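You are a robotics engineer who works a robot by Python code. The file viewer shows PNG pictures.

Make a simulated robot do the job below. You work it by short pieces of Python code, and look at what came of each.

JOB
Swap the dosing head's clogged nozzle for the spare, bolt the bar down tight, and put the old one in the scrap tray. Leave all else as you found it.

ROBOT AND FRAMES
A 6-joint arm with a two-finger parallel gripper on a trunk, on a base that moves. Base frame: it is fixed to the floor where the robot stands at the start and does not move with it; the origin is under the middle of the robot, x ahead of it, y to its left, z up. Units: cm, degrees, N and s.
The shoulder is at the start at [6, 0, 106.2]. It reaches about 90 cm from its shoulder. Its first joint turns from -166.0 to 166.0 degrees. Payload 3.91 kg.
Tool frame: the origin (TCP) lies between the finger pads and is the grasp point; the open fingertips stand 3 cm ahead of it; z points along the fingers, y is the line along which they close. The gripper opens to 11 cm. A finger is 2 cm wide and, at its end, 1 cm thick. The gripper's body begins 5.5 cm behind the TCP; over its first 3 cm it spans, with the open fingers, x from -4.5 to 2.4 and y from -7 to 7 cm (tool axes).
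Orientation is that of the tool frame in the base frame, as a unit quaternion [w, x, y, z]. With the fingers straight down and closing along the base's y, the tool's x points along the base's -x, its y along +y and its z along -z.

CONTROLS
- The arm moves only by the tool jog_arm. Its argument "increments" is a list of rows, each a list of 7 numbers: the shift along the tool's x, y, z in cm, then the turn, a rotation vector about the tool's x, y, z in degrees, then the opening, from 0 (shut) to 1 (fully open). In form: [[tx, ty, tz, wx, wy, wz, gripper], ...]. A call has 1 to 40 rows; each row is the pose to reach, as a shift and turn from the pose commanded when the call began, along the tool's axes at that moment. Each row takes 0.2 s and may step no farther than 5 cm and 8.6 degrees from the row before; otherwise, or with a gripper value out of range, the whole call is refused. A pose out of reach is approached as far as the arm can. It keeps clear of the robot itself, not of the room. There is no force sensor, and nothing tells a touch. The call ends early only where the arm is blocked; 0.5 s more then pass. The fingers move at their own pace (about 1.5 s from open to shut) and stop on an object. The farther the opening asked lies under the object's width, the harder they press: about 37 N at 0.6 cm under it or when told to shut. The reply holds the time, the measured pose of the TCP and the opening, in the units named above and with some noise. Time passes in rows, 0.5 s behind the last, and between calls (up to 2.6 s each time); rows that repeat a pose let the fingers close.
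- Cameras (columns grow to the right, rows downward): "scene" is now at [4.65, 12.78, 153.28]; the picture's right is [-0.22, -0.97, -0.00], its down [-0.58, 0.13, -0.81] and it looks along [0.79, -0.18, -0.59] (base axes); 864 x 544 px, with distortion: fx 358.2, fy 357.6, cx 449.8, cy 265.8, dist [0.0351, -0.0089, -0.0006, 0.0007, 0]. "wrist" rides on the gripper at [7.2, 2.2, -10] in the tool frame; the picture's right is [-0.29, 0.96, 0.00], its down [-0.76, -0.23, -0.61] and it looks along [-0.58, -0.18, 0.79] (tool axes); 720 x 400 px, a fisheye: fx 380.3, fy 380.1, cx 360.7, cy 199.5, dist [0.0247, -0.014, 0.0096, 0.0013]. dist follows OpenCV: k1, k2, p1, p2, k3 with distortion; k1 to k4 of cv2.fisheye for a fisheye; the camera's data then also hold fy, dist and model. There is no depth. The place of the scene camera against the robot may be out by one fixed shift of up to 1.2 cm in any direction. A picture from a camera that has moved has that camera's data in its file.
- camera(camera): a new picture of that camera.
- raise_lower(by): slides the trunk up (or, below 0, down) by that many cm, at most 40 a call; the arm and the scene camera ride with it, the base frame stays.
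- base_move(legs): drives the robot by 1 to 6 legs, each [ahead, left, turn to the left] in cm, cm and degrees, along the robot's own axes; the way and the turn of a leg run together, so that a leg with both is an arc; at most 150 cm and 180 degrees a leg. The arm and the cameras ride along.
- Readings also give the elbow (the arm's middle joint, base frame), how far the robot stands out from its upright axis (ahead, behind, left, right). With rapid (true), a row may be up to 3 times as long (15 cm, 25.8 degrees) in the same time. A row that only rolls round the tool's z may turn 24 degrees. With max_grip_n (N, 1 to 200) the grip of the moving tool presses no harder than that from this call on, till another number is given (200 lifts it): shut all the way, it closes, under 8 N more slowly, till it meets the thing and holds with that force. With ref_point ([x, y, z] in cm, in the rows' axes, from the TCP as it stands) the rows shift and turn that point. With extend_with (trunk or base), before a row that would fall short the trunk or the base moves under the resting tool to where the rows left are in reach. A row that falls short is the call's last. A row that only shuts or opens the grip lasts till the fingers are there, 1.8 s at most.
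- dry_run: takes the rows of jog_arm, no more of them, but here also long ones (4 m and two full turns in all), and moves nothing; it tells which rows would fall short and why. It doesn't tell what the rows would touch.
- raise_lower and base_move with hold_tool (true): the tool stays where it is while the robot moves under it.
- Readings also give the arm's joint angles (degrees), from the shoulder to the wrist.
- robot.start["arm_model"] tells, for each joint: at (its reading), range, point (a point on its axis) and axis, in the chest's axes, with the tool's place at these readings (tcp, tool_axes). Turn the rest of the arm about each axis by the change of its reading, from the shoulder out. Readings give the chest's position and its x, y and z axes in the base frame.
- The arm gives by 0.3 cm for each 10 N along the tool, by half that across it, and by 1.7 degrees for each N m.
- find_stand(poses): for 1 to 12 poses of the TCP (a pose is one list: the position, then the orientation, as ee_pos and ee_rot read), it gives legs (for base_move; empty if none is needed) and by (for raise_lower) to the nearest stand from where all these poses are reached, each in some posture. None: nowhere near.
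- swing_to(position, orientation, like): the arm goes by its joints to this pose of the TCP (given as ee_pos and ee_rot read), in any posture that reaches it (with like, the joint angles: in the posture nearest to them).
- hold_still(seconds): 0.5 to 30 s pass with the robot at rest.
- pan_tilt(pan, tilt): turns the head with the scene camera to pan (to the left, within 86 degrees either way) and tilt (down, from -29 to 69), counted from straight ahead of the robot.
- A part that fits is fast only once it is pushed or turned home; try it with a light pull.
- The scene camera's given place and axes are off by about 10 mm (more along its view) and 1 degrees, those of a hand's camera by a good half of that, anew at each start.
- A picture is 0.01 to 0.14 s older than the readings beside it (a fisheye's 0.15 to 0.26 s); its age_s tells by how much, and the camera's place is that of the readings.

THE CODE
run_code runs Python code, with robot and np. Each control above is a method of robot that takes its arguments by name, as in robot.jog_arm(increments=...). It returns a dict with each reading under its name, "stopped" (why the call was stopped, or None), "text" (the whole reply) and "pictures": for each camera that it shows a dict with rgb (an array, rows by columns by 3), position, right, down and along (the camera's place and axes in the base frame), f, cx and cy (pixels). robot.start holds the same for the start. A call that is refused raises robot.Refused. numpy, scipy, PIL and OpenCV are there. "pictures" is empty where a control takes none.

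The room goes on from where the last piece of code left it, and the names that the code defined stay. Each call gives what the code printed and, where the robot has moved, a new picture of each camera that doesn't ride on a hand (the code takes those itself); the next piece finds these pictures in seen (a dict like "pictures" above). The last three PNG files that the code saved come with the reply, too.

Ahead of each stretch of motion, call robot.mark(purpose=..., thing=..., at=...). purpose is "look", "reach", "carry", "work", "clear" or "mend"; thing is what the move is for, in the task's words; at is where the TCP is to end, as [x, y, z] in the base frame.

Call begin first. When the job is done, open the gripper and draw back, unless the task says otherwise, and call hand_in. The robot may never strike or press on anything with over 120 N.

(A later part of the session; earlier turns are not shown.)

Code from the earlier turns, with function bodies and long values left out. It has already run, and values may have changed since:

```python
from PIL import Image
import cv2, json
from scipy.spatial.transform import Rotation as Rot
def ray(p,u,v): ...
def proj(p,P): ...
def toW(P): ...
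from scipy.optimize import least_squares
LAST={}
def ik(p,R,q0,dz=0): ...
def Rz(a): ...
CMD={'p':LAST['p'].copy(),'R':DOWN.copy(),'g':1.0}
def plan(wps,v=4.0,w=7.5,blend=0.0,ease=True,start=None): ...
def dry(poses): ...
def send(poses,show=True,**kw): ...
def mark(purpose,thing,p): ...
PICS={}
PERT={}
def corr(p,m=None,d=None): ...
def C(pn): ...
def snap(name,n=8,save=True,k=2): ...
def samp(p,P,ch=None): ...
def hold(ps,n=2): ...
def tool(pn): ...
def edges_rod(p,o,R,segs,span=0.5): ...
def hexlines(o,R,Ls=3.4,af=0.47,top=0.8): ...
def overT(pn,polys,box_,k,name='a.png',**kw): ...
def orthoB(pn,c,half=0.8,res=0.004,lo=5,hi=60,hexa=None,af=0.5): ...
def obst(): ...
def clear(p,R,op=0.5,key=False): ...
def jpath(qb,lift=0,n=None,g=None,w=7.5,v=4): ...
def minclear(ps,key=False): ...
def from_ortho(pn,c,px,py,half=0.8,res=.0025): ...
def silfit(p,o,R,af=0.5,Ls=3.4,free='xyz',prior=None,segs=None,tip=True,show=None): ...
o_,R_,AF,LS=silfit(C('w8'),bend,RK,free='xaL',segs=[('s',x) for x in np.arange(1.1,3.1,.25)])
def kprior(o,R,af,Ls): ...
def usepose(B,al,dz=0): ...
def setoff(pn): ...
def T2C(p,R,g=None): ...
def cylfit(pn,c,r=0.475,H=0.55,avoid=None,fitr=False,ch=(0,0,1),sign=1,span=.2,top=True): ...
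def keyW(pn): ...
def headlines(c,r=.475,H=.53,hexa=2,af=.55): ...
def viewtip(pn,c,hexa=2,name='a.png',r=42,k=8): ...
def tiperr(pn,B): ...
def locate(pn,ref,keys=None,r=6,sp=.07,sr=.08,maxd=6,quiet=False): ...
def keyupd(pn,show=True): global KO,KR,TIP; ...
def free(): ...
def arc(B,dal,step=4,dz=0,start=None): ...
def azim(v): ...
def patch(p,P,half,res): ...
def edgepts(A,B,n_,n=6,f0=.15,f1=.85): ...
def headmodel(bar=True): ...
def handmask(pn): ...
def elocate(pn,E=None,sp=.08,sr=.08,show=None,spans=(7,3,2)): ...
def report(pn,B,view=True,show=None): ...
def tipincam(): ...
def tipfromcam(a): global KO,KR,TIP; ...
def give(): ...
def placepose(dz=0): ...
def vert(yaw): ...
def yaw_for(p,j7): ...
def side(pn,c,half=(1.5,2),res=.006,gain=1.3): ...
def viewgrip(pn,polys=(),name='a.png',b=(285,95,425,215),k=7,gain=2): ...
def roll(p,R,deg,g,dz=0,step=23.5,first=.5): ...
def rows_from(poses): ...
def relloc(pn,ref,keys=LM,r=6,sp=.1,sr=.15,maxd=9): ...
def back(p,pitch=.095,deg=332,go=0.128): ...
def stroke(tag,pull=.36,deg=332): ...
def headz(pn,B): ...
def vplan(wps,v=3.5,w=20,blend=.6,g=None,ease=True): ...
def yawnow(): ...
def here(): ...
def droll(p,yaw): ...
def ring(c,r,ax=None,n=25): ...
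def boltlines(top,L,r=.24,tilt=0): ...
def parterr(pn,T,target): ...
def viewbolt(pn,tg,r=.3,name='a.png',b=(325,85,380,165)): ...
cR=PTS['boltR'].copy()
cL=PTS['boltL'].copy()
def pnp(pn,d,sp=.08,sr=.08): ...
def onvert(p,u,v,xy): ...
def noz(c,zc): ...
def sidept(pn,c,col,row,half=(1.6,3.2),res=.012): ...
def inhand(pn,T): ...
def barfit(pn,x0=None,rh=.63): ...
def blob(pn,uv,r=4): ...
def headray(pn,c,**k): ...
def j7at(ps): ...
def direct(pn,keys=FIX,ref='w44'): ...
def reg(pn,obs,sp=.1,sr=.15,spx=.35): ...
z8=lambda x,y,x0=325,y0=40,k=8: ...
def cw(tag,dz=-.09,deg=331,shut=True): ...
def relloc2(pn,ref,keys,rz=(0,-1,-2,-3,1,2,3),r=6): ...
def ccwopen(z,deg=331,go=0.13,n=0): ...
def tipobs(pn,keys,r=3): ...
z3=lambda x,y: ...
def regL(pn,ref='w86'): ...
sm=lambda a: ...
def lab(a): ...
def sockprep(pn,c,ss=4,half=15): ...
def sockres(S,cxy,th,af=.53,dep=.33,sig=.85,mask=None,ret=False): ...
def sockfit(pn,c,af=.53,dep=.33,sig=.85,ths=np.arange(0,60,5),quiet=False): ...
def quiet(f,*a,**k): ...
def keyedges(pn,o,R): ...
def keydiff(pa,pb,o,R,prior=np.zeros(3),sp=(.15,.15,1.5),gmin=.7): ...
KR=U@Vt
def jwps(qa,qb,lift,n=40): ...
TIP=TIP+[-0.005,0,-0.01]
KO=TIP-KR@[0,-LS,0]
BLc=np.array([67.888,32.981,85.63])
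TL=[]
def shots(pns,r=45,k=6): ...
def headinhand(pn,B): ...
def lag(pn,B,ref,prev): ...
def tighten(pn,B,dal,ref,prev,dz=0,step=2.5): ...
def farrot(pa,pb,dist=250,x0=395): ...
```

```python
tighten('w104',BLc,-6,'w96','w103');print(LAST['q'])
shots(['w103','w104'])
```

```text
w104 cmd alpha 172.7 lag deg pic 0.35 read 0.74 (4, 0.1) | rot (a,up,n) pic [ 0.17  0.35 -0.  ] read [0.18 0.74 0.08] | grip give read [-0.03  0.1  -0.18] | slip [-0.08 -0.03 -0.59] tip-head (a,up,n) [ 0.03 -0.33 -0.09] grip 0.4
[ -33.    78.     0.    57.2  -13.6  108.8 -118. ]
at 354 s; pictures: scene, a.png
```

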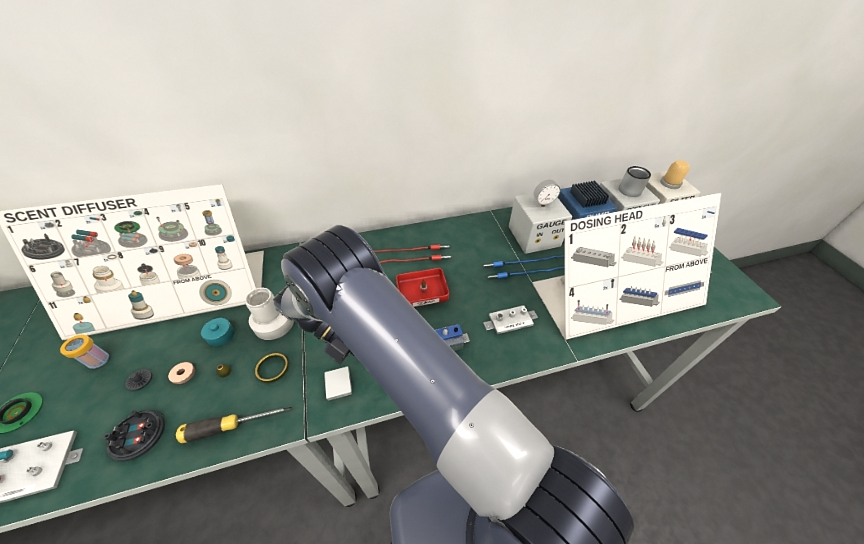

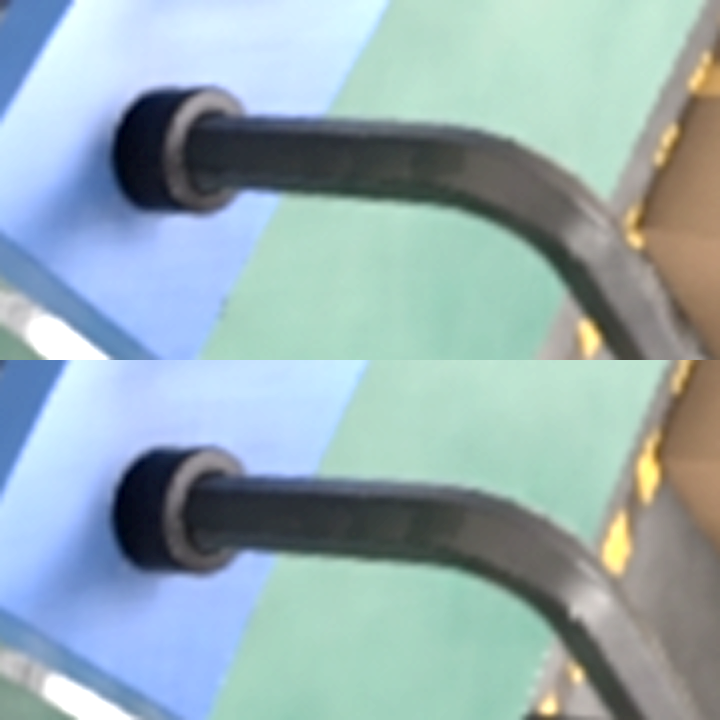

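```python
def lag(pn,B,ref,prev):
    quiet(elocate,pn);tp,tR=tool(pn);fp,fR=free();G=KO+KR@[6.6,0,0];K=tR@KR
    x=quiet(keydiff,ref,pn,KO,KR);c=headinhand(pn,B)
    ac=azim((fR@KR)[:,0]);am=azim((LAST['R']@KR)[:,0]);qc,_=ik(CMD['p'],CMD['R'],LAST['q'])
    print(pn,'cmd alpha %.1f'%ac,'lag read %.2f'%(am-ac),'| rot (a,up,n) read',(K.T@Rot.from_matrix(LAST['R']@fR.T).as_rotvec(degrees=True)).round(2),'| grip give read',(K.T@(LAST['p']+LAST['R']@G-fp-fR@G)).round(2),'pic',(K.T@(tp+tR@G-fp-fR@G)).round(2),'| slip',x.round(2),'tip-head (a,up,n)',(K.T@(tp+tR@TIP-c)).round(2),'grip',LAST['grip_width'],'q',LAST['q'])
    TL.append((pn,ac,np.nan,am-ac))
tighten('w105',BLc,-6,'w96','w104')
shots(['w104','w105'])
```

```text
w105 cmd alpha 166.7 lag read 0.53 | rot (a,up,n) read [0.27 0.53 0.17] | grip give read [-0.06  0.05 -0.04] pic [-0.    0.12 -0.09] | slip [-0.13  0.02 -0.89] tip-head (a,up,n) [ 0.   -0.3  -0.07] grip 0.4 q [ -31.4   79.2    0.    54.2   -9.3  111.4 -115.1]
at 355 s; pictures: scene, a.png
```

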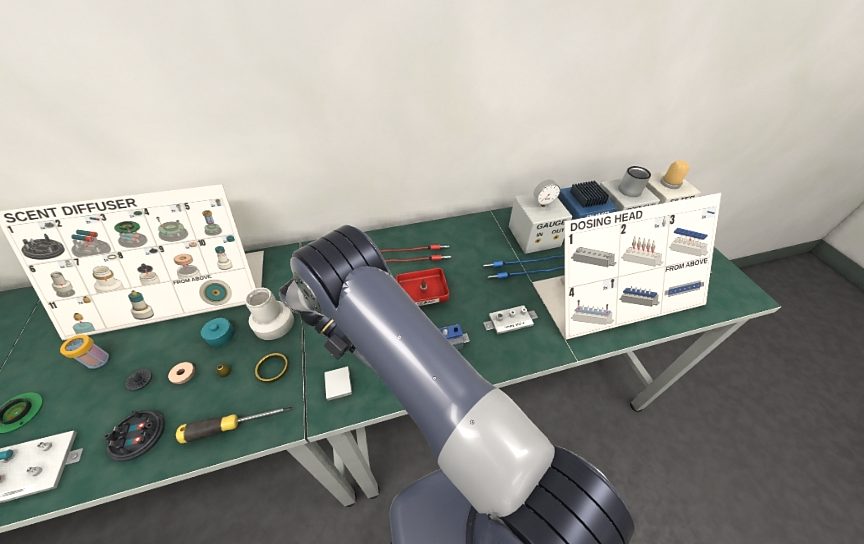

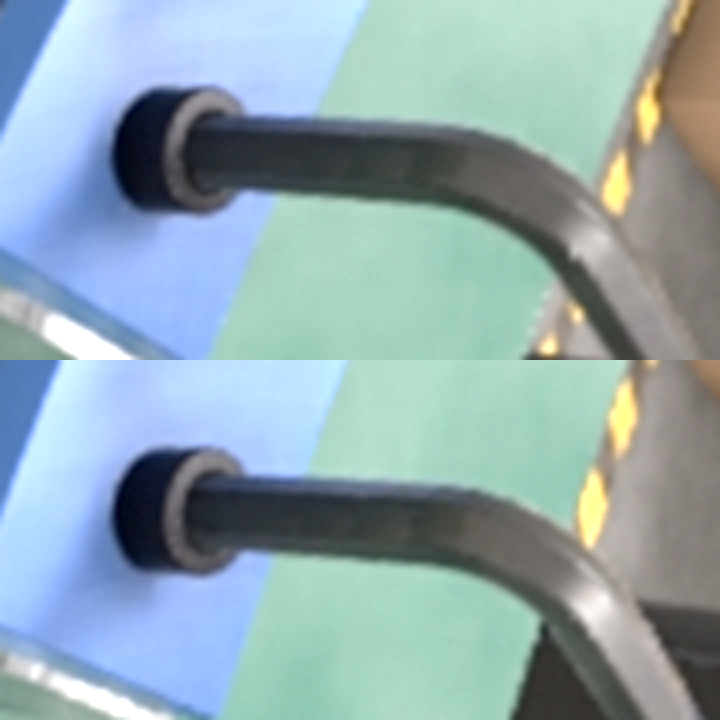

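```python
tighten('w106',BLc,-5.5,'w96','w105')
if TL[-1][3]<1.1:
    print(dry(arc(BLc,-5,step=2.5))[:100])
    tighten('w107',BLc,-5,'w96','w106')
shots([t[0] for t in TL[-2:]])
```

```text
w106 cmd alpha 161.2 lag read 0.58 | rot (a,up,n) read [0.5  0.58 0.44] | grip give read [-0.07  0.15 -0.16] pic [-0.06  0.18 -0.14] | slip [-0.08 -0.02 -0.38] tip-head (a,up,n) [-0.03 -0.26 -0.06] grip 0.4 q [ -29.9   80.2    0.    51.9   -5.6  113.3 -112.2]
every row is in reach
w107 cmd alpha 156.2 lag read 0.71 | rot (a,up,n) read [0.15 0.71 0.28] | grip give read [-0.01  0.06 -0.12] pic [-0.03  0.16 -0.16] | slip [-0.09  0.01 -0.25] tip-head (a,up,n) [-0.02 -0.28 -0.07] grip 0.4 q [ -28.5   80.7    0.    50.4   -2.   114.2 -109.4]
at 357 s; pictures: scene, a.png
```

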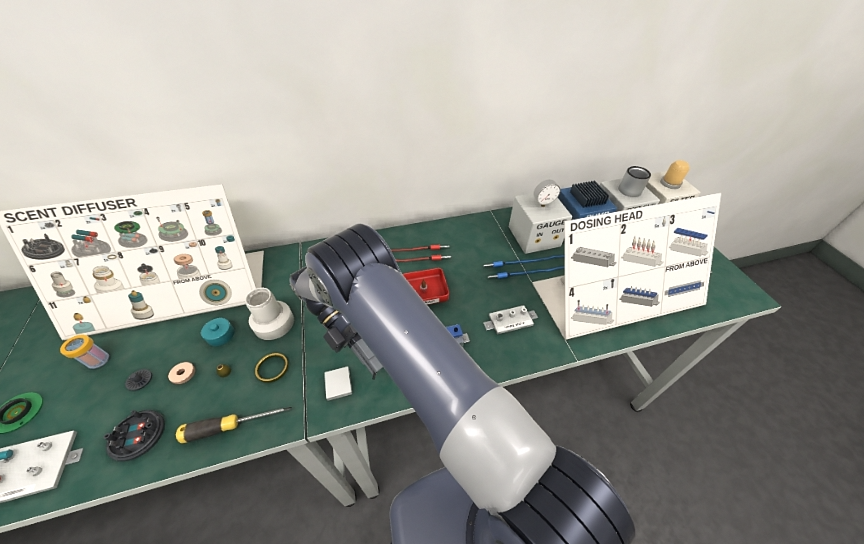

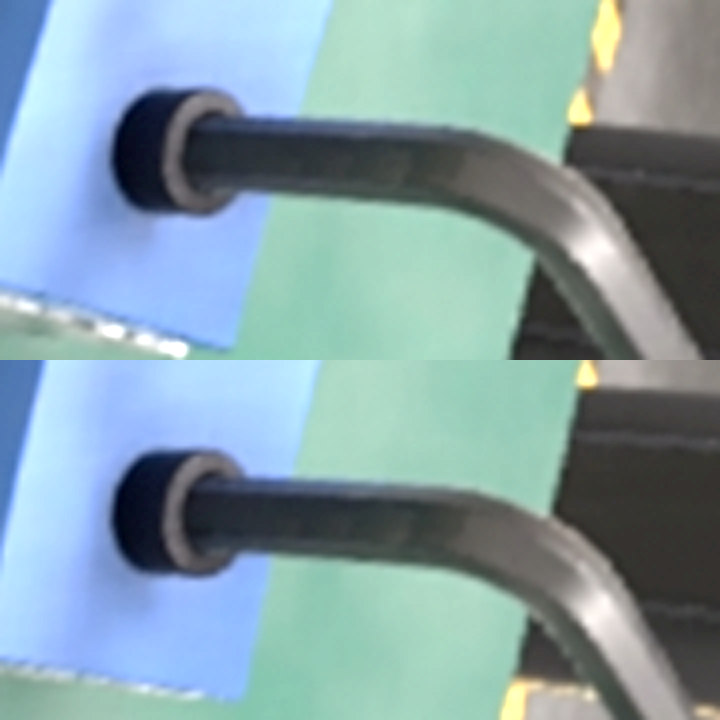

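```python
for pn in ['w11','w12','w14','w17','w18','w19','w20','w21','w22','w23','w24','w25','w26','w27','w28','w29','w30']+['w%d'%i for i in range(94,108)]:
    p=PICS[pn];K=p['cR']@KR;G=KO+KR@[6.6,0,0]
    qc,_=ik(p['cp'],p['cR'],p['q'])
    print(pn,'alpha %.0f'%azim(K[:,0]),'rot read-cmd',(K.T@Rot.from_matrix(p['tR']@p['cR'].T).as_rotvec(degrees=True)).round(2),'tcp',(K.T@(p['tp']-p['cp'])).round(2),'head px',proj(C(pn),quiet(cylfit,pn,(cL if p['tp'][1]>25 else cR).copy(),avoid=(np.array([keyW(pn)[0]+keyW(pn)[1]@[0,-t,0] for t in np.arange(1.5,LS-.2,.1)]),11.5)))[0].round(2))
print(LAST['trunk travel left (down, up)'])
q=LAST['q']
for dal in range(0,-100,-8):
    p,R,_=arc(BLc,dal-1e-3)[-1];q,e=ik(p,R,q);print(dal,q.round(1))
```

```text
w11 alpha 182 rot read-cmd [ 0.1  -0.05  0.29] tcp [ 0.01 -0.04  0.01] head px [159.27  41.12]
w12 alpha 182 rot read-cmd [0.16 0.05 0.19] tcp [-0.06  0.01  0.04] head px [188.09  35.28]
w14 alpha 182 rot read-cmd [0.26 0.1  0.17] tcp [ 0.07 -0.    0.05] head px [189.44  33.65]
w17 alpha 182 rot read-cmd [0.16 0.05 0.19] tcp [ 0.02 -0.06  0.02] head px [191.77  37.96]
w18 alpha 182 rot read-cmd [ 0.37  0.01 -0.16] tcp [0.01 0.22 0.04] head px [195.14  37.6 ]
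w19 alpha 188 rot read-cmd [ 0.43 -0.31  0.36] tcp [ 0.04 -0.04 -0.08] head px [200.08  38.2 ]
w20 alpha 196 rot read-cmd [ 0.42 -0.11  0.13] tcp [-0.02  0.01 -0.08] head px [199.52  37.96]
w21 alpha 208 rot read-cmd [-0.08 -0.25 -0.01] tcp [-0.08 -0.1  -0.13] head px [199.82  37.61]
w22 alpha 228 rot read-cmd [ 0.25  0.02 -0.03] tcp [ 0.11 -0.09 -0.05] head px [200.05  37.22]
w23 alpha 228 rot read-cmd [-0.05 -0.03  0.16] tcp [ 0.1  -0.06 -0.03] head px [144.88  34.5 ]
w24 alpha 242 rot read-cmd [-0.26  0.04  0.37] tcp [0.2  0.17 0.01] head px [156.68  34.96]
w25 alpha 245 rot read-cmd [-0.05 -0.1   0.23] tcp [0.05 0.11 0.04] head px [194.    37.59]
w26 alpha 245 rot read-cmd [-0.22 -0.17 -0.01] tcp [ 0.1   0.04 -0.14] head px [189.8   37.55]
w27 alpha 245 rot read-cmd [-0.17 -0.06  0.07] tcp [-0.05  0.19 -0.07] head px [199.55  37.44]
w28 alpha 254 rot read-cmd [ 0.12 -0.1  -0.2 ] tcp [ 0.02  0.17 -0.01] head px [199.83  37.05]
w29 alpha 260 rot read-cmd [-0.04  0.16 -0.01] tcp [-0.05  0.13  0.01] head px [199.86  37.08]
w30 alpha 283 rot read-cmd [-0.19  0.01  0.17] tcp [ 0.25 -0.13 -0.08] head px [152.7   37.79]
w94 alpha 211 rot read-cmd [-0.03 -0.09  0.23] tcp [-0.12  0.04  0.03] head px [166.96  33.25]
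w95 alpha 211 rot read-cmd [ 0.12 -0.08  0.25] tcp [-0.02  0.08 -0.08] head px [188.27  35.73]
w96 alpha 211 rot read-cmd [ 0.08 -0.15  0.17] tcp [-0.07  0.05 -0.  ] head px [200.82  36.78]
w97 alpha 205 rot read-cmd [ 0.3   0.01 -0.1 ] tcp [ 0.08  0.06 -0.11] head px [202.02  36.76]
w98 alpha 201 rot read-cmd [0.44 0.1  0.28] tcp [-0.05  0.24  0.03] head px [201.69  36.91]
w99 alpha 198 rot read-cmd [0.23 0.26 0.31] tcp [-0.05  0.14  0.  ] head px [201.68  37.05]
w100 alpha 193 rot read-cmd [0.26 0.53 0.14] tcp [ 0.16  0.12 -0.1 ] head px [201.78  37.02]
w101 alpha 188 rot read-cmd [0.42 0.42 0.24] tcp [ 0.06  0.14 -0.01] head px [201.33  37.42]
w102 alpha 183 rot read-cmd [0.4  0.42 0.3 ] tcp [ 0.02  0.16 -0.15] head px [201.89  37.22]
w103 alpha 179 rot read-cmd [0.59 0.15 0.14] tcp [ 0.05  0.21 -0.02] head px [201.63  37.31]
w104 alpha 173 rot read-cmd [0.37 0.46 0.15] tcp [ 0.05  0.13 -0.19] head px [201.64  37.35]
w105 alpha 167 rot read-cmd [0.46 0.26 0.22] tcp [ 0.01  0.07 -0.05] head px [201.58  37.53]
w106 alpha 161 rot read-cmd [0.7  0.31 0.47] tcp [-0.    0.16 -0.18] head px [201.34  37.73]
w107 alpha 156 rot read-cmd [0.34 0.43 0.29] tcp [ 0.06  0.09 -0.15] head px [201.34  37.98]
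[-57.8, 1.2]
0 [ -28.5   80.7    0.    50.3   -1.7  113.8 -109.2]
-8 [ -26.2   81.6    0.    48.     4.   115.1 -104.4]
-16 [-23.9  82.3   0.   46.3   9.8 115.6 -99.4]
-24 [-21.6  82.7   0.   45.5  15.5 115.1 -94.5]
-32 [-19.3  82.7   0.   45.4  20.9 113.8 -89.8]
-40 [-17.   82.4   0.   46.2  26.1 111.6 -85.6]
-48 [-14.7  81.8   0.   47.7  31.  108.7 -81.9]
-56 [-12.4  80.9   0.   50.   35.6 105.2 -78.9]
-64 [-10.2  79.8   0.   52.9  40.  101.1 -76.5]
-72 [ -8.1  78.4   0.   56.4  44.4  96.8 -74.7]
-80 [ -6.   77.    0.   60.2  48.7  92.1 -73.6]
-88 [ -4.1  75.5   0.   64.4  53.3  87.4 -73.2]
-96 [ -2.2  73.9   0.   68.9  58.2  82.6 -73.4]
at 357 s; pictures: none, as the robot has not moved
```

```python
S0=free();PHI=[0.0]
def swingpose(phi):
    p0,R0=S0;Rr=Rz(phi);p=BLc+Rr@(p0-BLc);R=Rr@R0
    t=1.25*np.interp(-phi,[0,9,24,36],[0,1,1,0]);z=R[:,2];ax=np.cross(z,[0,0,-1]);ax/=np.linalg.norm(ax);Rt=Rot.from_rotvec(np.radians(t)*ax).as_matrix();c=BLc-[0,0,.15]
    return T2C(c+Rt@(p-c),Rt@R,0)
q=LAST['q']
for phi in range(0,-44,-4):
    p,R,_=swingpose(phi);q,e=ik(p,R,q);print(phi,q[5].round(1),end='; ')
print(dry([swingpose(-x) for x in np.arange(2.5,60,2.5)])[:200])
def swing(pn,dal,prev):
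    n=int(np.ceil(abs(dal)/2.5));ps=[swingpose(PHI[0]+dal*(i+1)/n) for i in range(n)]
    r=send(hold(ps,2),show=False);PHI[0]+=dal;snap(pn,save=False);lag(pn,BLc,'w96',prev)
swing('w108',-6,'w107')
shots(['w107','w108'])
```

```text
0 113.8; -4 113.8; -8 113.7; -12 113.8; -16 113.9; -20 113.8; -24 113.5; -28 113.5; -32 113.2; -36 112.8; -40 111.6; every row is in reach
w108 cmd alpha 150.2 lag read 0.55 | rot (a,up,n) read [0.35 0.55 0.47] | grip give read [ 0.02  0.16 -0.12] pic [-0.02  0.16 -0.11] | slip [-0.03  0.02  0.53] tip-head (a,up,n) [-0.01 -0.29 -0.08] grip 0.4 q [ -26.8   81.1    0.    49.1    2.3  114.6 -105.8]
at 358 s; pictures: scene, a.png
```

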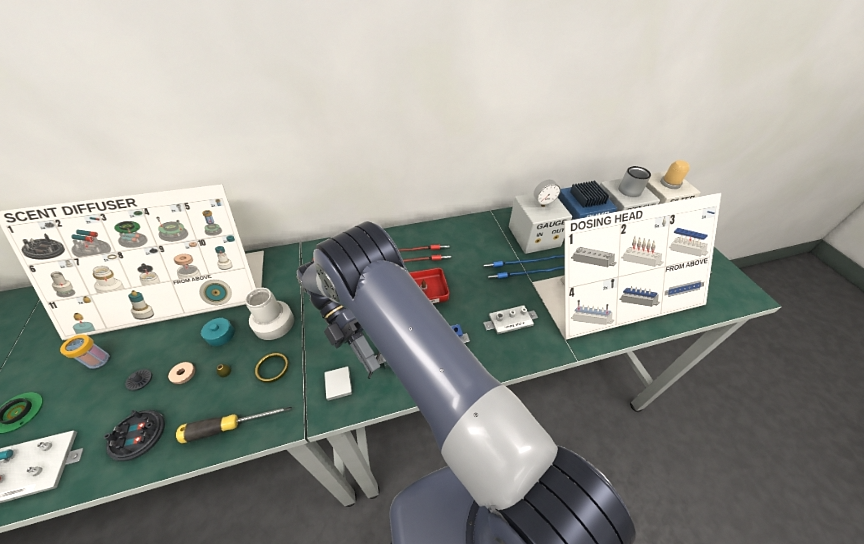

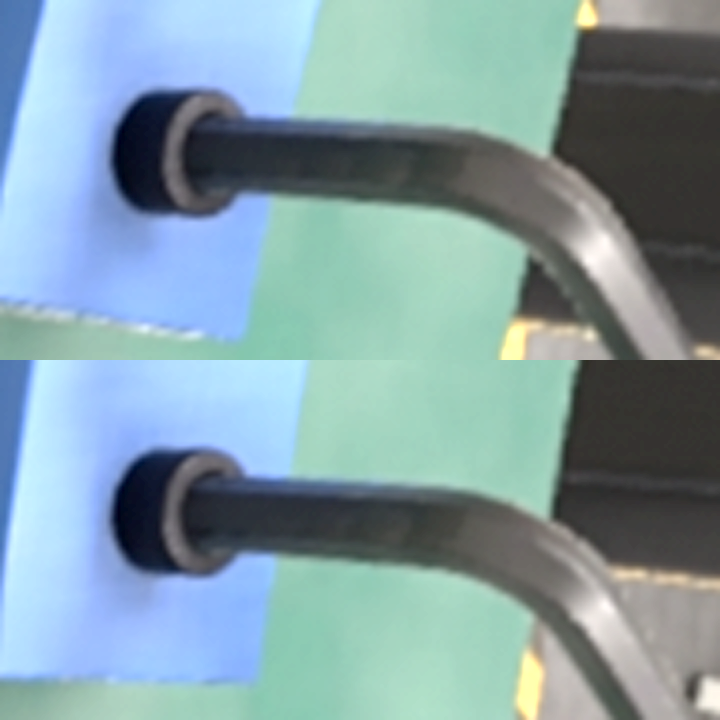

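```python
def lag(pn,B,ref,prev=None):
    quiet(elocate,pn);tp,tR=tool(pn);fp,fR=free();G=KO+KR@[6.6,0,0];K=tR@KR
    x=quiet(keydiff,ref,pn,KO,KR);c=headinhand(pn,B)
    ac=azim((fR@KR)[:,0]);am=azim((LAST['R']@KR)[:,0]);gv=K.T@(LAST['p']+LAST['R']@G-fp-fR@G);th=K.T@(tp+tR@TIP-c);dl=(am-ac+180)%360-180
    print(pn,'alpha %.1f'%ac,'lag %.2f'%dl,'| rot',(K.T@Rot.from_matrix(LAST['R']@fR.T).as_rotvec(degrees=True)).round(2),'| give',gv.round(2),'pic',(K.T@(tp+tR@G-fp-fR@G)).round(2),'| slip',x.round(2),'tip-head',th.round(2),'grip',LAST['grip_width'],'j56',LAST['q'][4:6],'head px',proj(C(pn),c)[0].round(1))
    TL.append((pn,ac,gv[2],dl,x[2],th[1]))
def hard(): t=TL[-1];return t[3]>1.1 or t[2]<-.27 or abs(t[4])>2 or t[5]>-.18 or bool(LAST['stopped'])
for i in range(109,114):
    swing('w%d'%i,-6,None)
    if hard(): break
shots([t[0] for t in TL[-3:]])
```

```text
w109 alpha 144.2 lag 0.95 | rot [0.52 0.94 0.68] | give [ 0.05  0.17 -0.06] pic [-0.06  0.22 -0.1 ] | slip [ 0.01 -0.05  0.57] tip-head [-0.04 -0.24 -0.03] grip 0.4 j56 [  6.4 114.7] head px [201.7  37.3]
w110 alpha 138.2 lag 0.67 | rot [0.47 0.67 0.44] | give [ 0.01  0.18 -0.19] pic [-0.06  0.23 -0.06] | slip [-0.08 -0.04 -0.54] tip-head [-0.06 -0.22 -0.01] grip 0.4 j56 [ 10.8 114.8] head px [201.9  37. ]
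w111 alpha 132.2 lag 0.48 | rot [0.38 0.48 0.64] | give [-0.06  0.15  0.03] pic [-0.05  0.22 -0.05] | slip [ 0.   -0.18  0.11] tip-head [-0.04 -0.25 -0.03] grip 0.4 j56 [ 15.2 114.4] head px [201.8  37.2]
w112 alpha 126.2 lag 0.77 | rot [0.47 0.76 0.36] | give [ 0.05  0.14 -0.07] pic [-0.04  0.21 -0.09] | slip [-0.04 -0.14 -0.13] tip-head [-0.06 -0.23 -0.04] grip 0.4 j56 [ 19.2 114.3] head px [201.6  37.7]
w113 alpha 120.2 lag 0.56 | rot [0.34 0.56 0.26] | give [-0.01  0.22 -0.09] pic [-0.04  0.19 -0.11] | slip [-0.09 -0.15 -0.6 ] tip-head [-0.05 -0.24 -0.06] grip 0.4 j56 [ 23.5 113.3] head px [201.3  38.3]
at 364 s; pictures: scene, a.png
```

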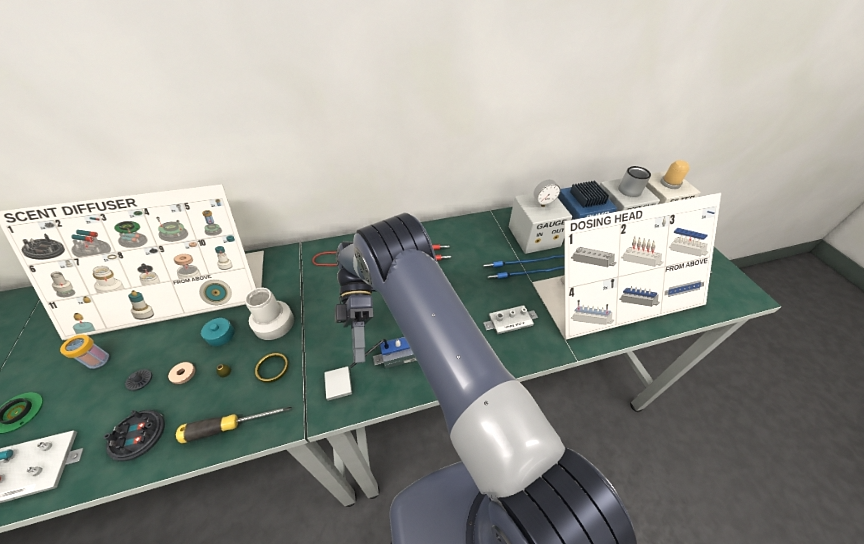

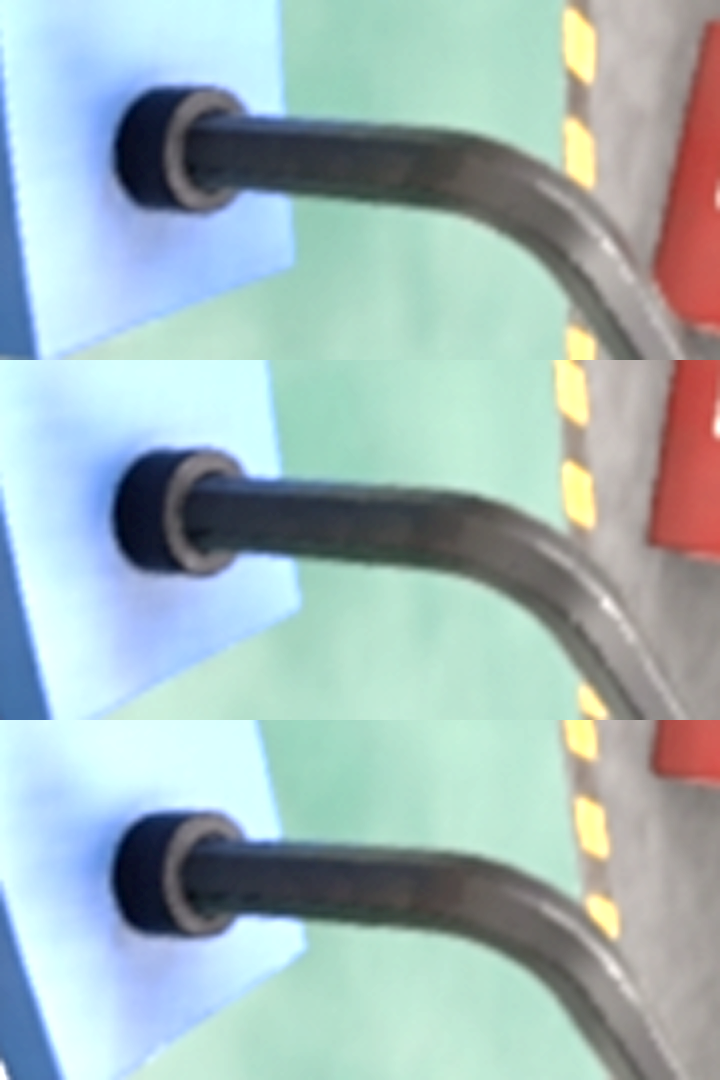

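```python
def sideprof(pn,P,zs,halfw=.25,ch=(1,1,1)):
    p=C(pn);v=P-p['position'];u_=np.cross([0,0,1],v);u_/=np.linalg.norm(u_)
    return np.mean([samp(p,P+u_*s+np.outer(zs,[0,0,1]),ch) for s in np.linspace(-halfw,halfw,11)],0)
def edge(pr,zs,sg):
    g=np.gradient(pr)*sg;i=g.argmax();w=np.clip(g-.3*g[i],0,None)*(np.abs(zs-zs[i])<.14);return zs@w/w.sum()
zs=np.linspace(-.3,.3,121)
for nm,B in(('L',cL),('R',cR)):
    for pn in['w7','w7b','w8','w9','w31','w32','w92','w93']:
        p=C(pn);v=B-p['position'];vh=np.r_[v[:2]/np.linalg.norm(v[:2]),0]
        top=edge(sideprof(pn,B+vh*.45,zs),zs,1);bot=edge(sideprof(pn,B-vh*.45-[0,0,.53],zs,ch=(0,0,1)),zs,-1)
        # the bar's near top edge on the same line of sight
        t=min([(B[0]-(66.48+(34.24-B[1])*.0385))/vh[0],((34.28-B[1])/-vh[1])]);E=np.r_[(B-vh*t)[:2],85.1]
        bar=edge(sideprof(pn,E,zs*.6,ch=(1,0,0)),zs*.6,1);bb=edge(sideprof(pn,E-[0,0,.71],zs,ch=(-1,0,1)),zs,1)
        print(nm,pn,'top %.3f bot %.3f bar top %.3f bar bottom %.3f | top-bar %.3f bot-bar %.3f top-barbottom %.3f'%(top,bot,bar,bb,top-bar,bot-bar,top-bb))
```

```text
L w7 top 0.285 bot -0.017 bar top -0.091 bar bottom -0.137 | top-bar 0.376 bot-bar 0.075 top-barbottom 0.421
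L w7b top 0.033 bot 0.065 bar top 0.021 bar bottom -0.013 | top-bar 0.012 bot-bar 0.044 top-barbottom 0.047
L w8 top 0.039 bot 0.056 bar top -0.017 bar bottom -0.046 | top-bar 0.056 bot-bar 0.073 top-barbottom 0.085
L w9 top 0.046 bot 0.059 bar top -0.015 bar bottom -0.039 | top-bar 0.061 bot-bar 0.073 top-barbottom 0.085
L w31 top 0.058 bot 0.079 bar top 0.013 bar bottom -0.018 | top-bar 0.045 bot-bar 0.067 top-barbottom 0.075
L w32 top -0.003 bot 0.007 bar top -0.060 bar bottom -0.118 | top-bar 0.057 bot-bar 0.067 top-barbottom 0.115
L w92 top 0.018 bot 0.049 bar top -0.016 bar bottom -0.045 | top-bar 0.033 bot-bar 0.065 top-barbottom 0.062
L w93 top 0.043 bot 0.059 bar top -0.020 bar bottom -0.038 | top-bar 0.063 bot-bar 0.079 top-barbottom 0.081
R w7 top 0.118 bot 0.164 bar top -0.035 bar bottom -0.033 | top-bar 0.153 bot-bar 0.199 top-barbottom 0.151
R w7b top 0.048 bot 0.079 bar top -0.051 bar bottom -0.066 | top-bar 0.099 bot-bar 0.130 top-barbottom 0.114
R w8 top -0.015 bot 0.024 bar top -0.072 bar bottom -0.089 | top-bar 0.057 bot-bar 0.096 top-barbottom 0.074
R w9 top 0.026 bot 0.055 bar top -0.045 bar bottom -0.064 | top-bar 0.071 bot-bar 0.100 top-barbottom 0.090
R w31 top 0.035 bot 0.067 bar top -0.036 bar bottom -0.036 | top-bar 0.070 bot-bar 0.102 top-barbottom 0.071
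R w32 top 0.120 bot 0.151 bar top -0.007 bar bottom -0.021 | top-bar 0.127 bot-bar 0.157 top-barbottom 0.141
R w92 top -0.018 bot 0.016 bar top -0.070 bar bottom -0.104 | top-bar 0.052 bot-bar 0.086 top-barbottom 0.087
R w93 top 0.030 bot 0.059 bar top -0.040 bar bottom -0.055 | top-bar 0.069 bot-bar 0.099 top-barbottom 0.084
at 364 s; pictures: none, as the robot has not moved
```

```python
ims=[]
for i in range(96,114):
    pn='w%d'%i;im=PICS[pn]['rgb'].astype(np.float32)[17:57,180:226].mean(2)
    im=cv2.resize(im,None,fx=7,fy=7,interpolation=cv2.INTER_CUBIC);im=(np.clip(im/90,0,1)**.75*255).astype(np.uint8);im=np.dstack([im]*3).copy()
    cv2.putText(im,'%s %.0f'%(pn,211.2-azim((PICS[pn]['cR']@KR)[:,0])),(3,16),0,.55,(255,0,0),2);ims.append(im)
Image.fromarray(np.vstack([np.hstack(ims[i:i+6]) for i in(0,6,12)])).save('a.png')
```

```text
at 364 s; pictures: a.png
```

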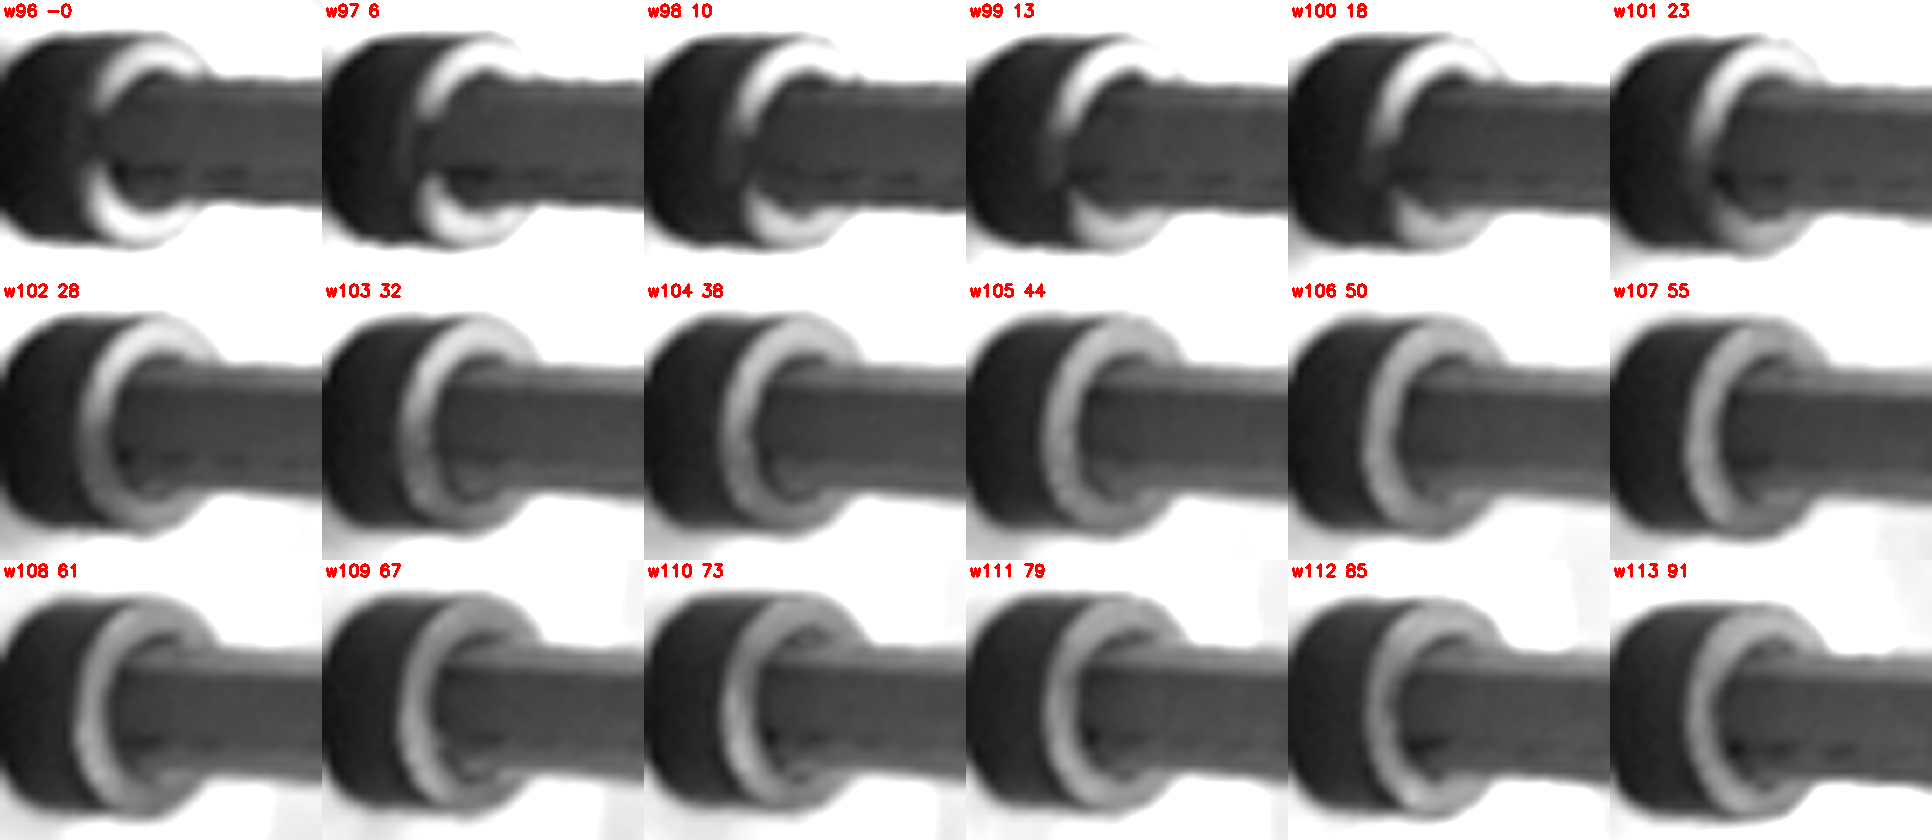

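```python
def unwrap(pn,B,rel=True):
    c=headinhand(pn,B) if pn not in('w94','w11','w24') else quiet(cylfit,pn,B.copy(),H=.55);p=C(pn);al=azim(keyW(pn)[1][:,0])
    an=np.radians(al+np.arange(-200,21,2.0));rs=np.arange(.18,.48,.005)
    P=c+np.stack([np.outer(rs,np.cos(an)),np.outer(rs,np.sin(an)),np.zeros((len(rs),len(an)))],-1)
    return samp(p,P.reshape(-1,3),(.5,.5,0)).reshape(len(rs),len(an)),rs,al
rows=[];ED={}
for pn in['w94']+['w%d'%i for i in range(96,114)]:
    u,rs,al=unwrap(pn,BLc);top=u[(rs>.36)&(rs<.41)].mean(0);un=u/top
    g=np.gradient(un,axis=0)*((rs>.23)&(rs<.38))[:,None];w=np.clip(g-.5*g.max(0),0,None);ED[pn]=((w*rs[:,None]).sum(0)/w.sum(0),al)
    im=cv2.resize((np.clip(un/1.2,0,1)*255).astype(np.uint8)[::-1],None,fx=6,fy=2,interpolation=cv2.INTER_CUBIC);im=np.dstack([im]*3).copy()
    for k in(-180,-120,-60,0): x=int((k+200)/2*6);im[:12,x:x+2]=(255,0,0)
    cv2.polylines(im,[np.c_[np.arange(u.shape[1])*6+3,(rs[-1]-ED[pn][0])/.005*2].astype(np.int32)],False,(0,200,0),1)
    cv2.putText(im,'%s %.0f'%(pn,al),(3,112),0,.5,(255,255,0),1);rows.append(im)
rows.append(rows[0]*0)
Image.fromarray(np.hstack([np.vstack(rows[:10]),np.vstack(rows[10:])])).save('a.png')
x=np.arange(-200,21,2.0);m=(x>-185)&(x<5)
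for pn,(e,al) in ED.items():
    A=np.stack([np.ones(m.sum()),np.cos(np.radians(x[m])),np.sin(np.radians(x[m])),np.cos(np.radians(2*x[m])),np.sin(np.radians(2*x[m])),np.cos(np.radians(6*x[m])),np.sin(np.radians(6*x[m]))],1);co=np.linalg.lstsq(A,np.nan_to_num(e[m],nan=.3),rcond=None)[0]
    ph=np.degrees(np.arctan2(co[6],co[5]))/6;print(pn,'alpha %.0f'%al,'amp %.4f'%np.hypot(co[5],co[6]),'corner rel key %.0f'%ph,'world %.0f'%((ph+al)%60))
```

```text
code195:9: RuntimeWarning: invalid value encountered in divide
  g=np.gradient(un,axis=0)*((rs>.23)&(rs<.38))[:,None];w=np.clip(g-.5*g.max(0),0,None);ED[pn]=((w*rs[:,None]).sum(0)/w.sum(0),al)
code195:12: RuntimeWarning: invalid value encountered in cast
  cv2.polylines(im,[np.c_[np.arange(u.shape[1])*6+3,(rs[-1]-ED[pn][0])/.005*2].astype(np.int32)],False,(0,200,0),1)
w94 alpha 211 amp 0.0038 corner rel key 18 world 49
w96 alpha 211 amp 0.0149 corner rel key -25 world 7
w97 alpha 205 amp 0.0247 corner rel key -14 world 11
w98 alpha 202 amp 0.0119 corner rel key -7 world 15
w99 alpha 198 amp 0.0134 corner rel key -6 world 13
w100 alpha 193 amp 0.0160 corner rel key -2 world 11
w101 alpha 188 amp 0.0103 corner rel key -6 world 2
w102 alpha 183 amp 0.0077 corner rel key -10 world 53
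w103 alpha 179 amp 0.0097 corner rel key -19 world 40
w104 alpha 173 amp 0.0095 corner rel key -17 world 36
w105 alpha 167 amp 0.0034 corner rel key -27 world 20
w106 alpha 162 amp 0.0102 corner rel key -7 world 35
w107 alpha 157 amp 0.0079 corner rel key -13 world 24
w108 alpha 151 amp 0.0056 corner rel key -9 world 22
w109 alpha 145 amp 0.0126 corner rel key -19 world 6
w110 alpha 139 amp 0.0085 corner rel key -11 world 8
w111 alpha 133 amp 0.0007 corner rel key 16 world 29
w112 alpha 127 amp 0.0060 corner rel key -23 world 44
w113 alpha 121 amp 0.0050 corner rel key -24 world 37
at 364 s; pictures: a.png
```

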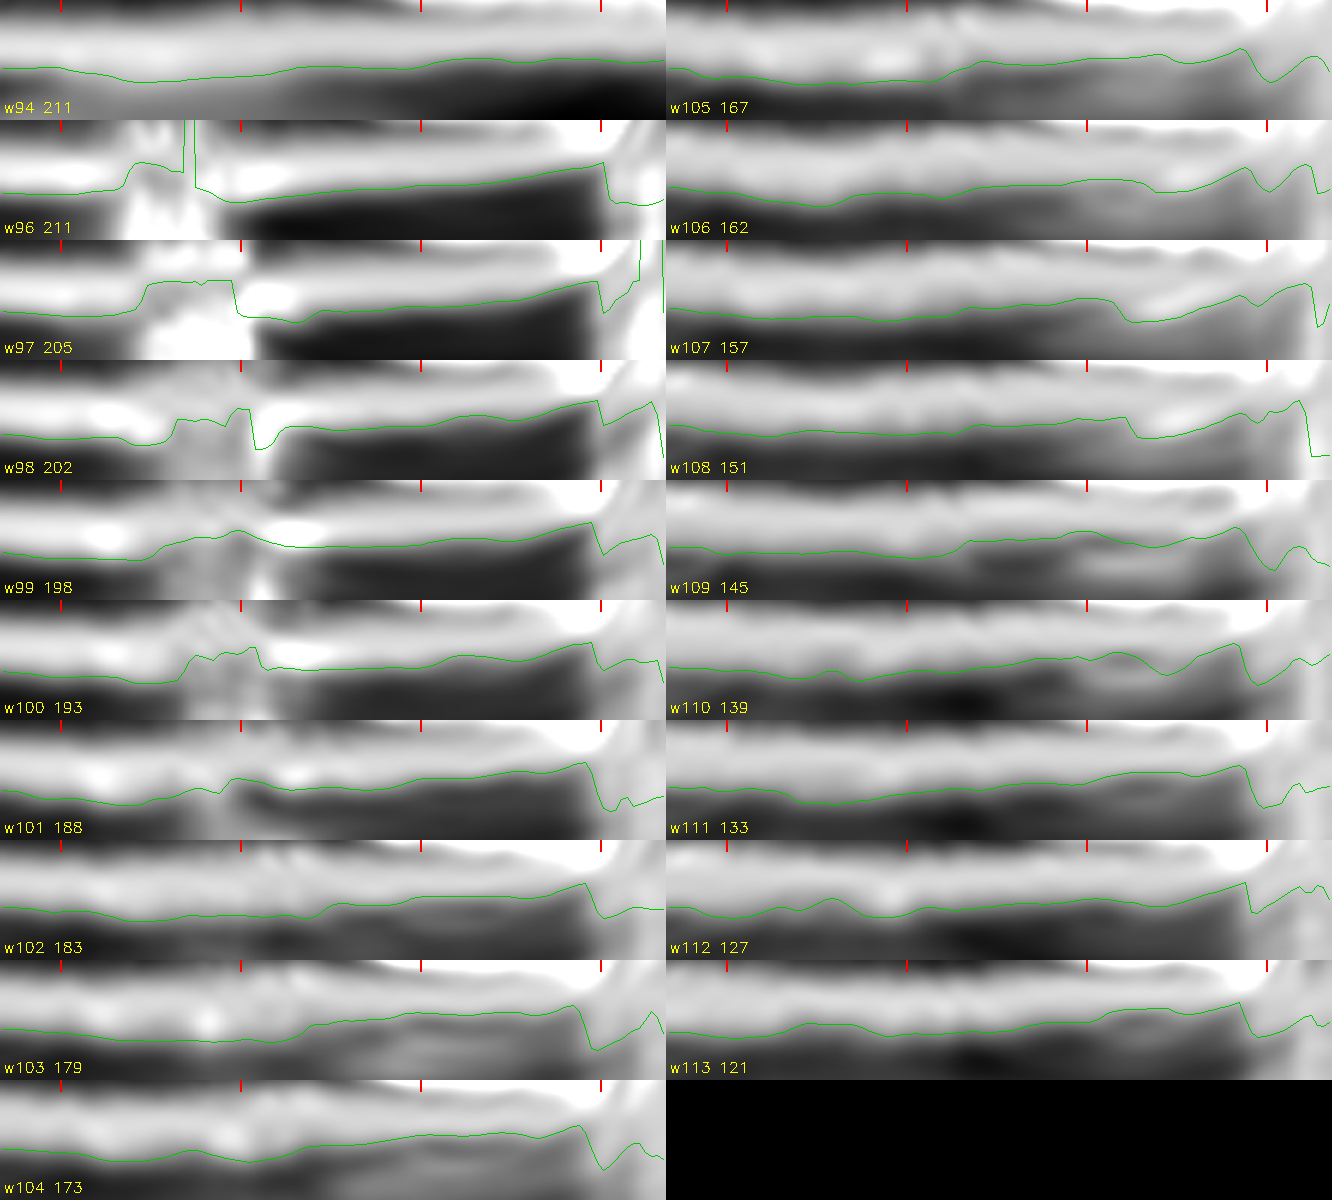

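```python
for i,d in zip(range(114,117),(-7,-7,-7)):
    swing('w%d'%i,d,None)
    if hard(): break
shots([t[0] for t in TL[-3:]])
```

```text
w114 alpha 113.2 lag 0.72 | rot [0.46 0.72 0.37] | give [-0.05 -0.01 -0.13] pic [-0.02  0.18 -0.13] | slip [-0.09 -0.14 -0.43] tip-head [-0.04 -0.25 -0.09] grip 0.4 j56 [ 27.8 111.2] head px [201.   38.8]
w115 alpha 106.2 lag 0.69 | rot [0.53 0.69 0.39] | give [ 0.05  0.11 -0.11] pic [-0.03  0.19 -0.14] | slip [-0.06 -0.11  0.15] tip-head [-0.06 -0.24 -0.08] grip 0.4 j56 [ 32.1 108.7] head px [201.1  39. ]
w116 alpha 99.2 lag 0.83 | rot [0.53 0.83 0.31] | give [0.14 0.23 0.05] pic [-0.04  0.2  -0.14] | slip [-0.03 -0.08  0.62] tip-head [-0.07 -0.23 -0.08] grip 0.4 j56 [ 36.1 105.6] head px [201.1  39.1]
at 367 s; pictures: scene, a.png
```

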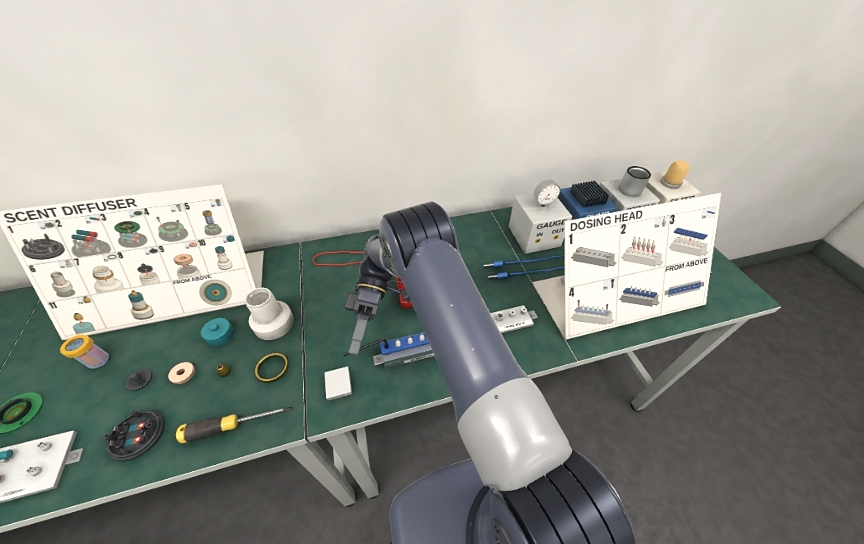

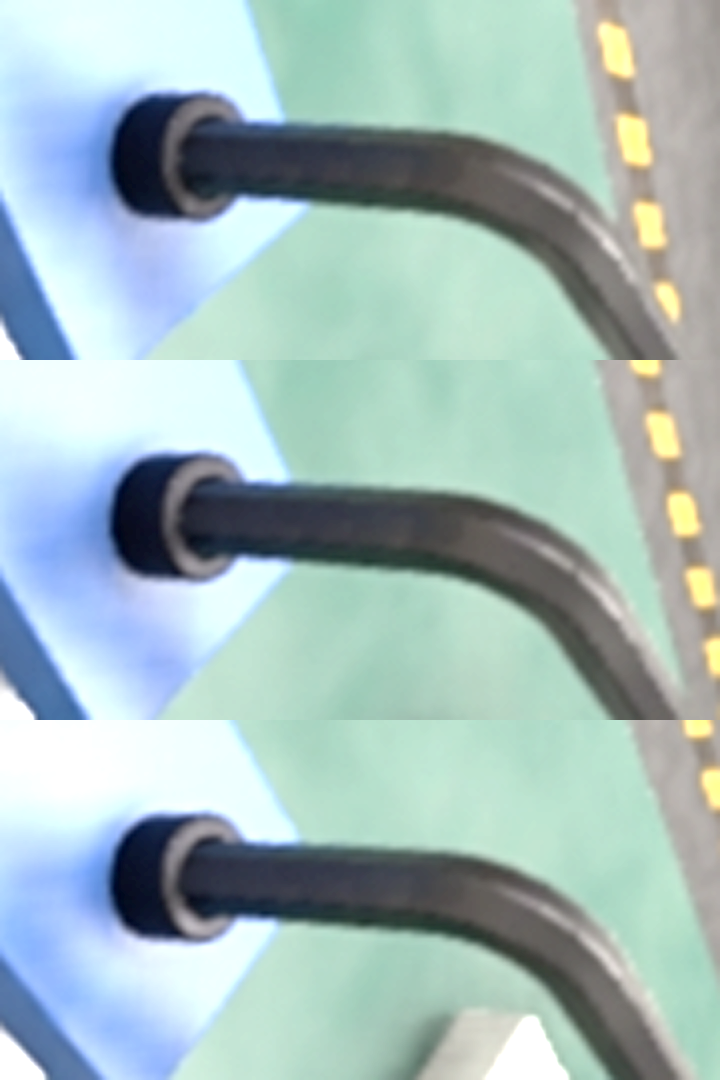

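```python
mark('look','bolt',usepose(cL,102,1.2)[0])
p,R,_=swingpose(PHI[0]+3.0);PHI[0]+=3
ps=[swingpose(PHI[0]-1.5),(p,R,0),(p+[0,0,.25],R,0),(p+[0,0,.6],R,0)]
send(hold(ps,2),show=False);snap('w117',save=False);lag('w117',BLc,'w96')
if TL[-1][5]>0.05:
    send(hold(plan([(p+[0,0,1.6],None,0,.6)]),2),show=False);snap('w118');lag('w118',BLc,'w96')
    c=quiet(cylfit,'w118',cL.copy(),H=.55);sockfit('w118',c)
    Image.fromarray(np.hstack([orthoB('w118',c,half=.6,res=.0025,lo=0,hi=70),orthoB('w118',c,half=.6,res=.0025,lo=0,hi=70,hexa=43,af=.53),orthoB('w118',c,half=.6,res=.0025,lo=0,hi=70,hexa=6,af=.53)])).save('c.png')
```

```text
w117 alpha 102.2 lag 0.19 | rot [ 0.34  0.19 -0.13] | give [-0.1  -0.06  0.08] pic [-0.06 -0.12  0.07] | slip [ 0.12 -0.11  1.58] tip-head [-0.09  0.06  0.04] grip 0.4 j56 [ 34.5 106.5] head px [196.9  36.2]
w118 alpha 102.2 lag 0.19 | rot [ 0.34  0.19 -0.13] | give [-0.08 -0.17  0.06] pic [-0.13 -0.02  0.16] | slip [ 0.13 -0.09  1.67] tip-head [-0.19  1.2   0.14] grip 0.4 j56 [ 34.6 107. ] head px [176.5  35.2]
w118 corner at 41.0 rms [8.69 8.98 9.13 9.28 8.19 8.28 8.07 7.91 7.84 7.87 8.06 8.35] shift [-0.024 -0.008]
at 370 s; pictures: scene, w118.png, c.png
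```

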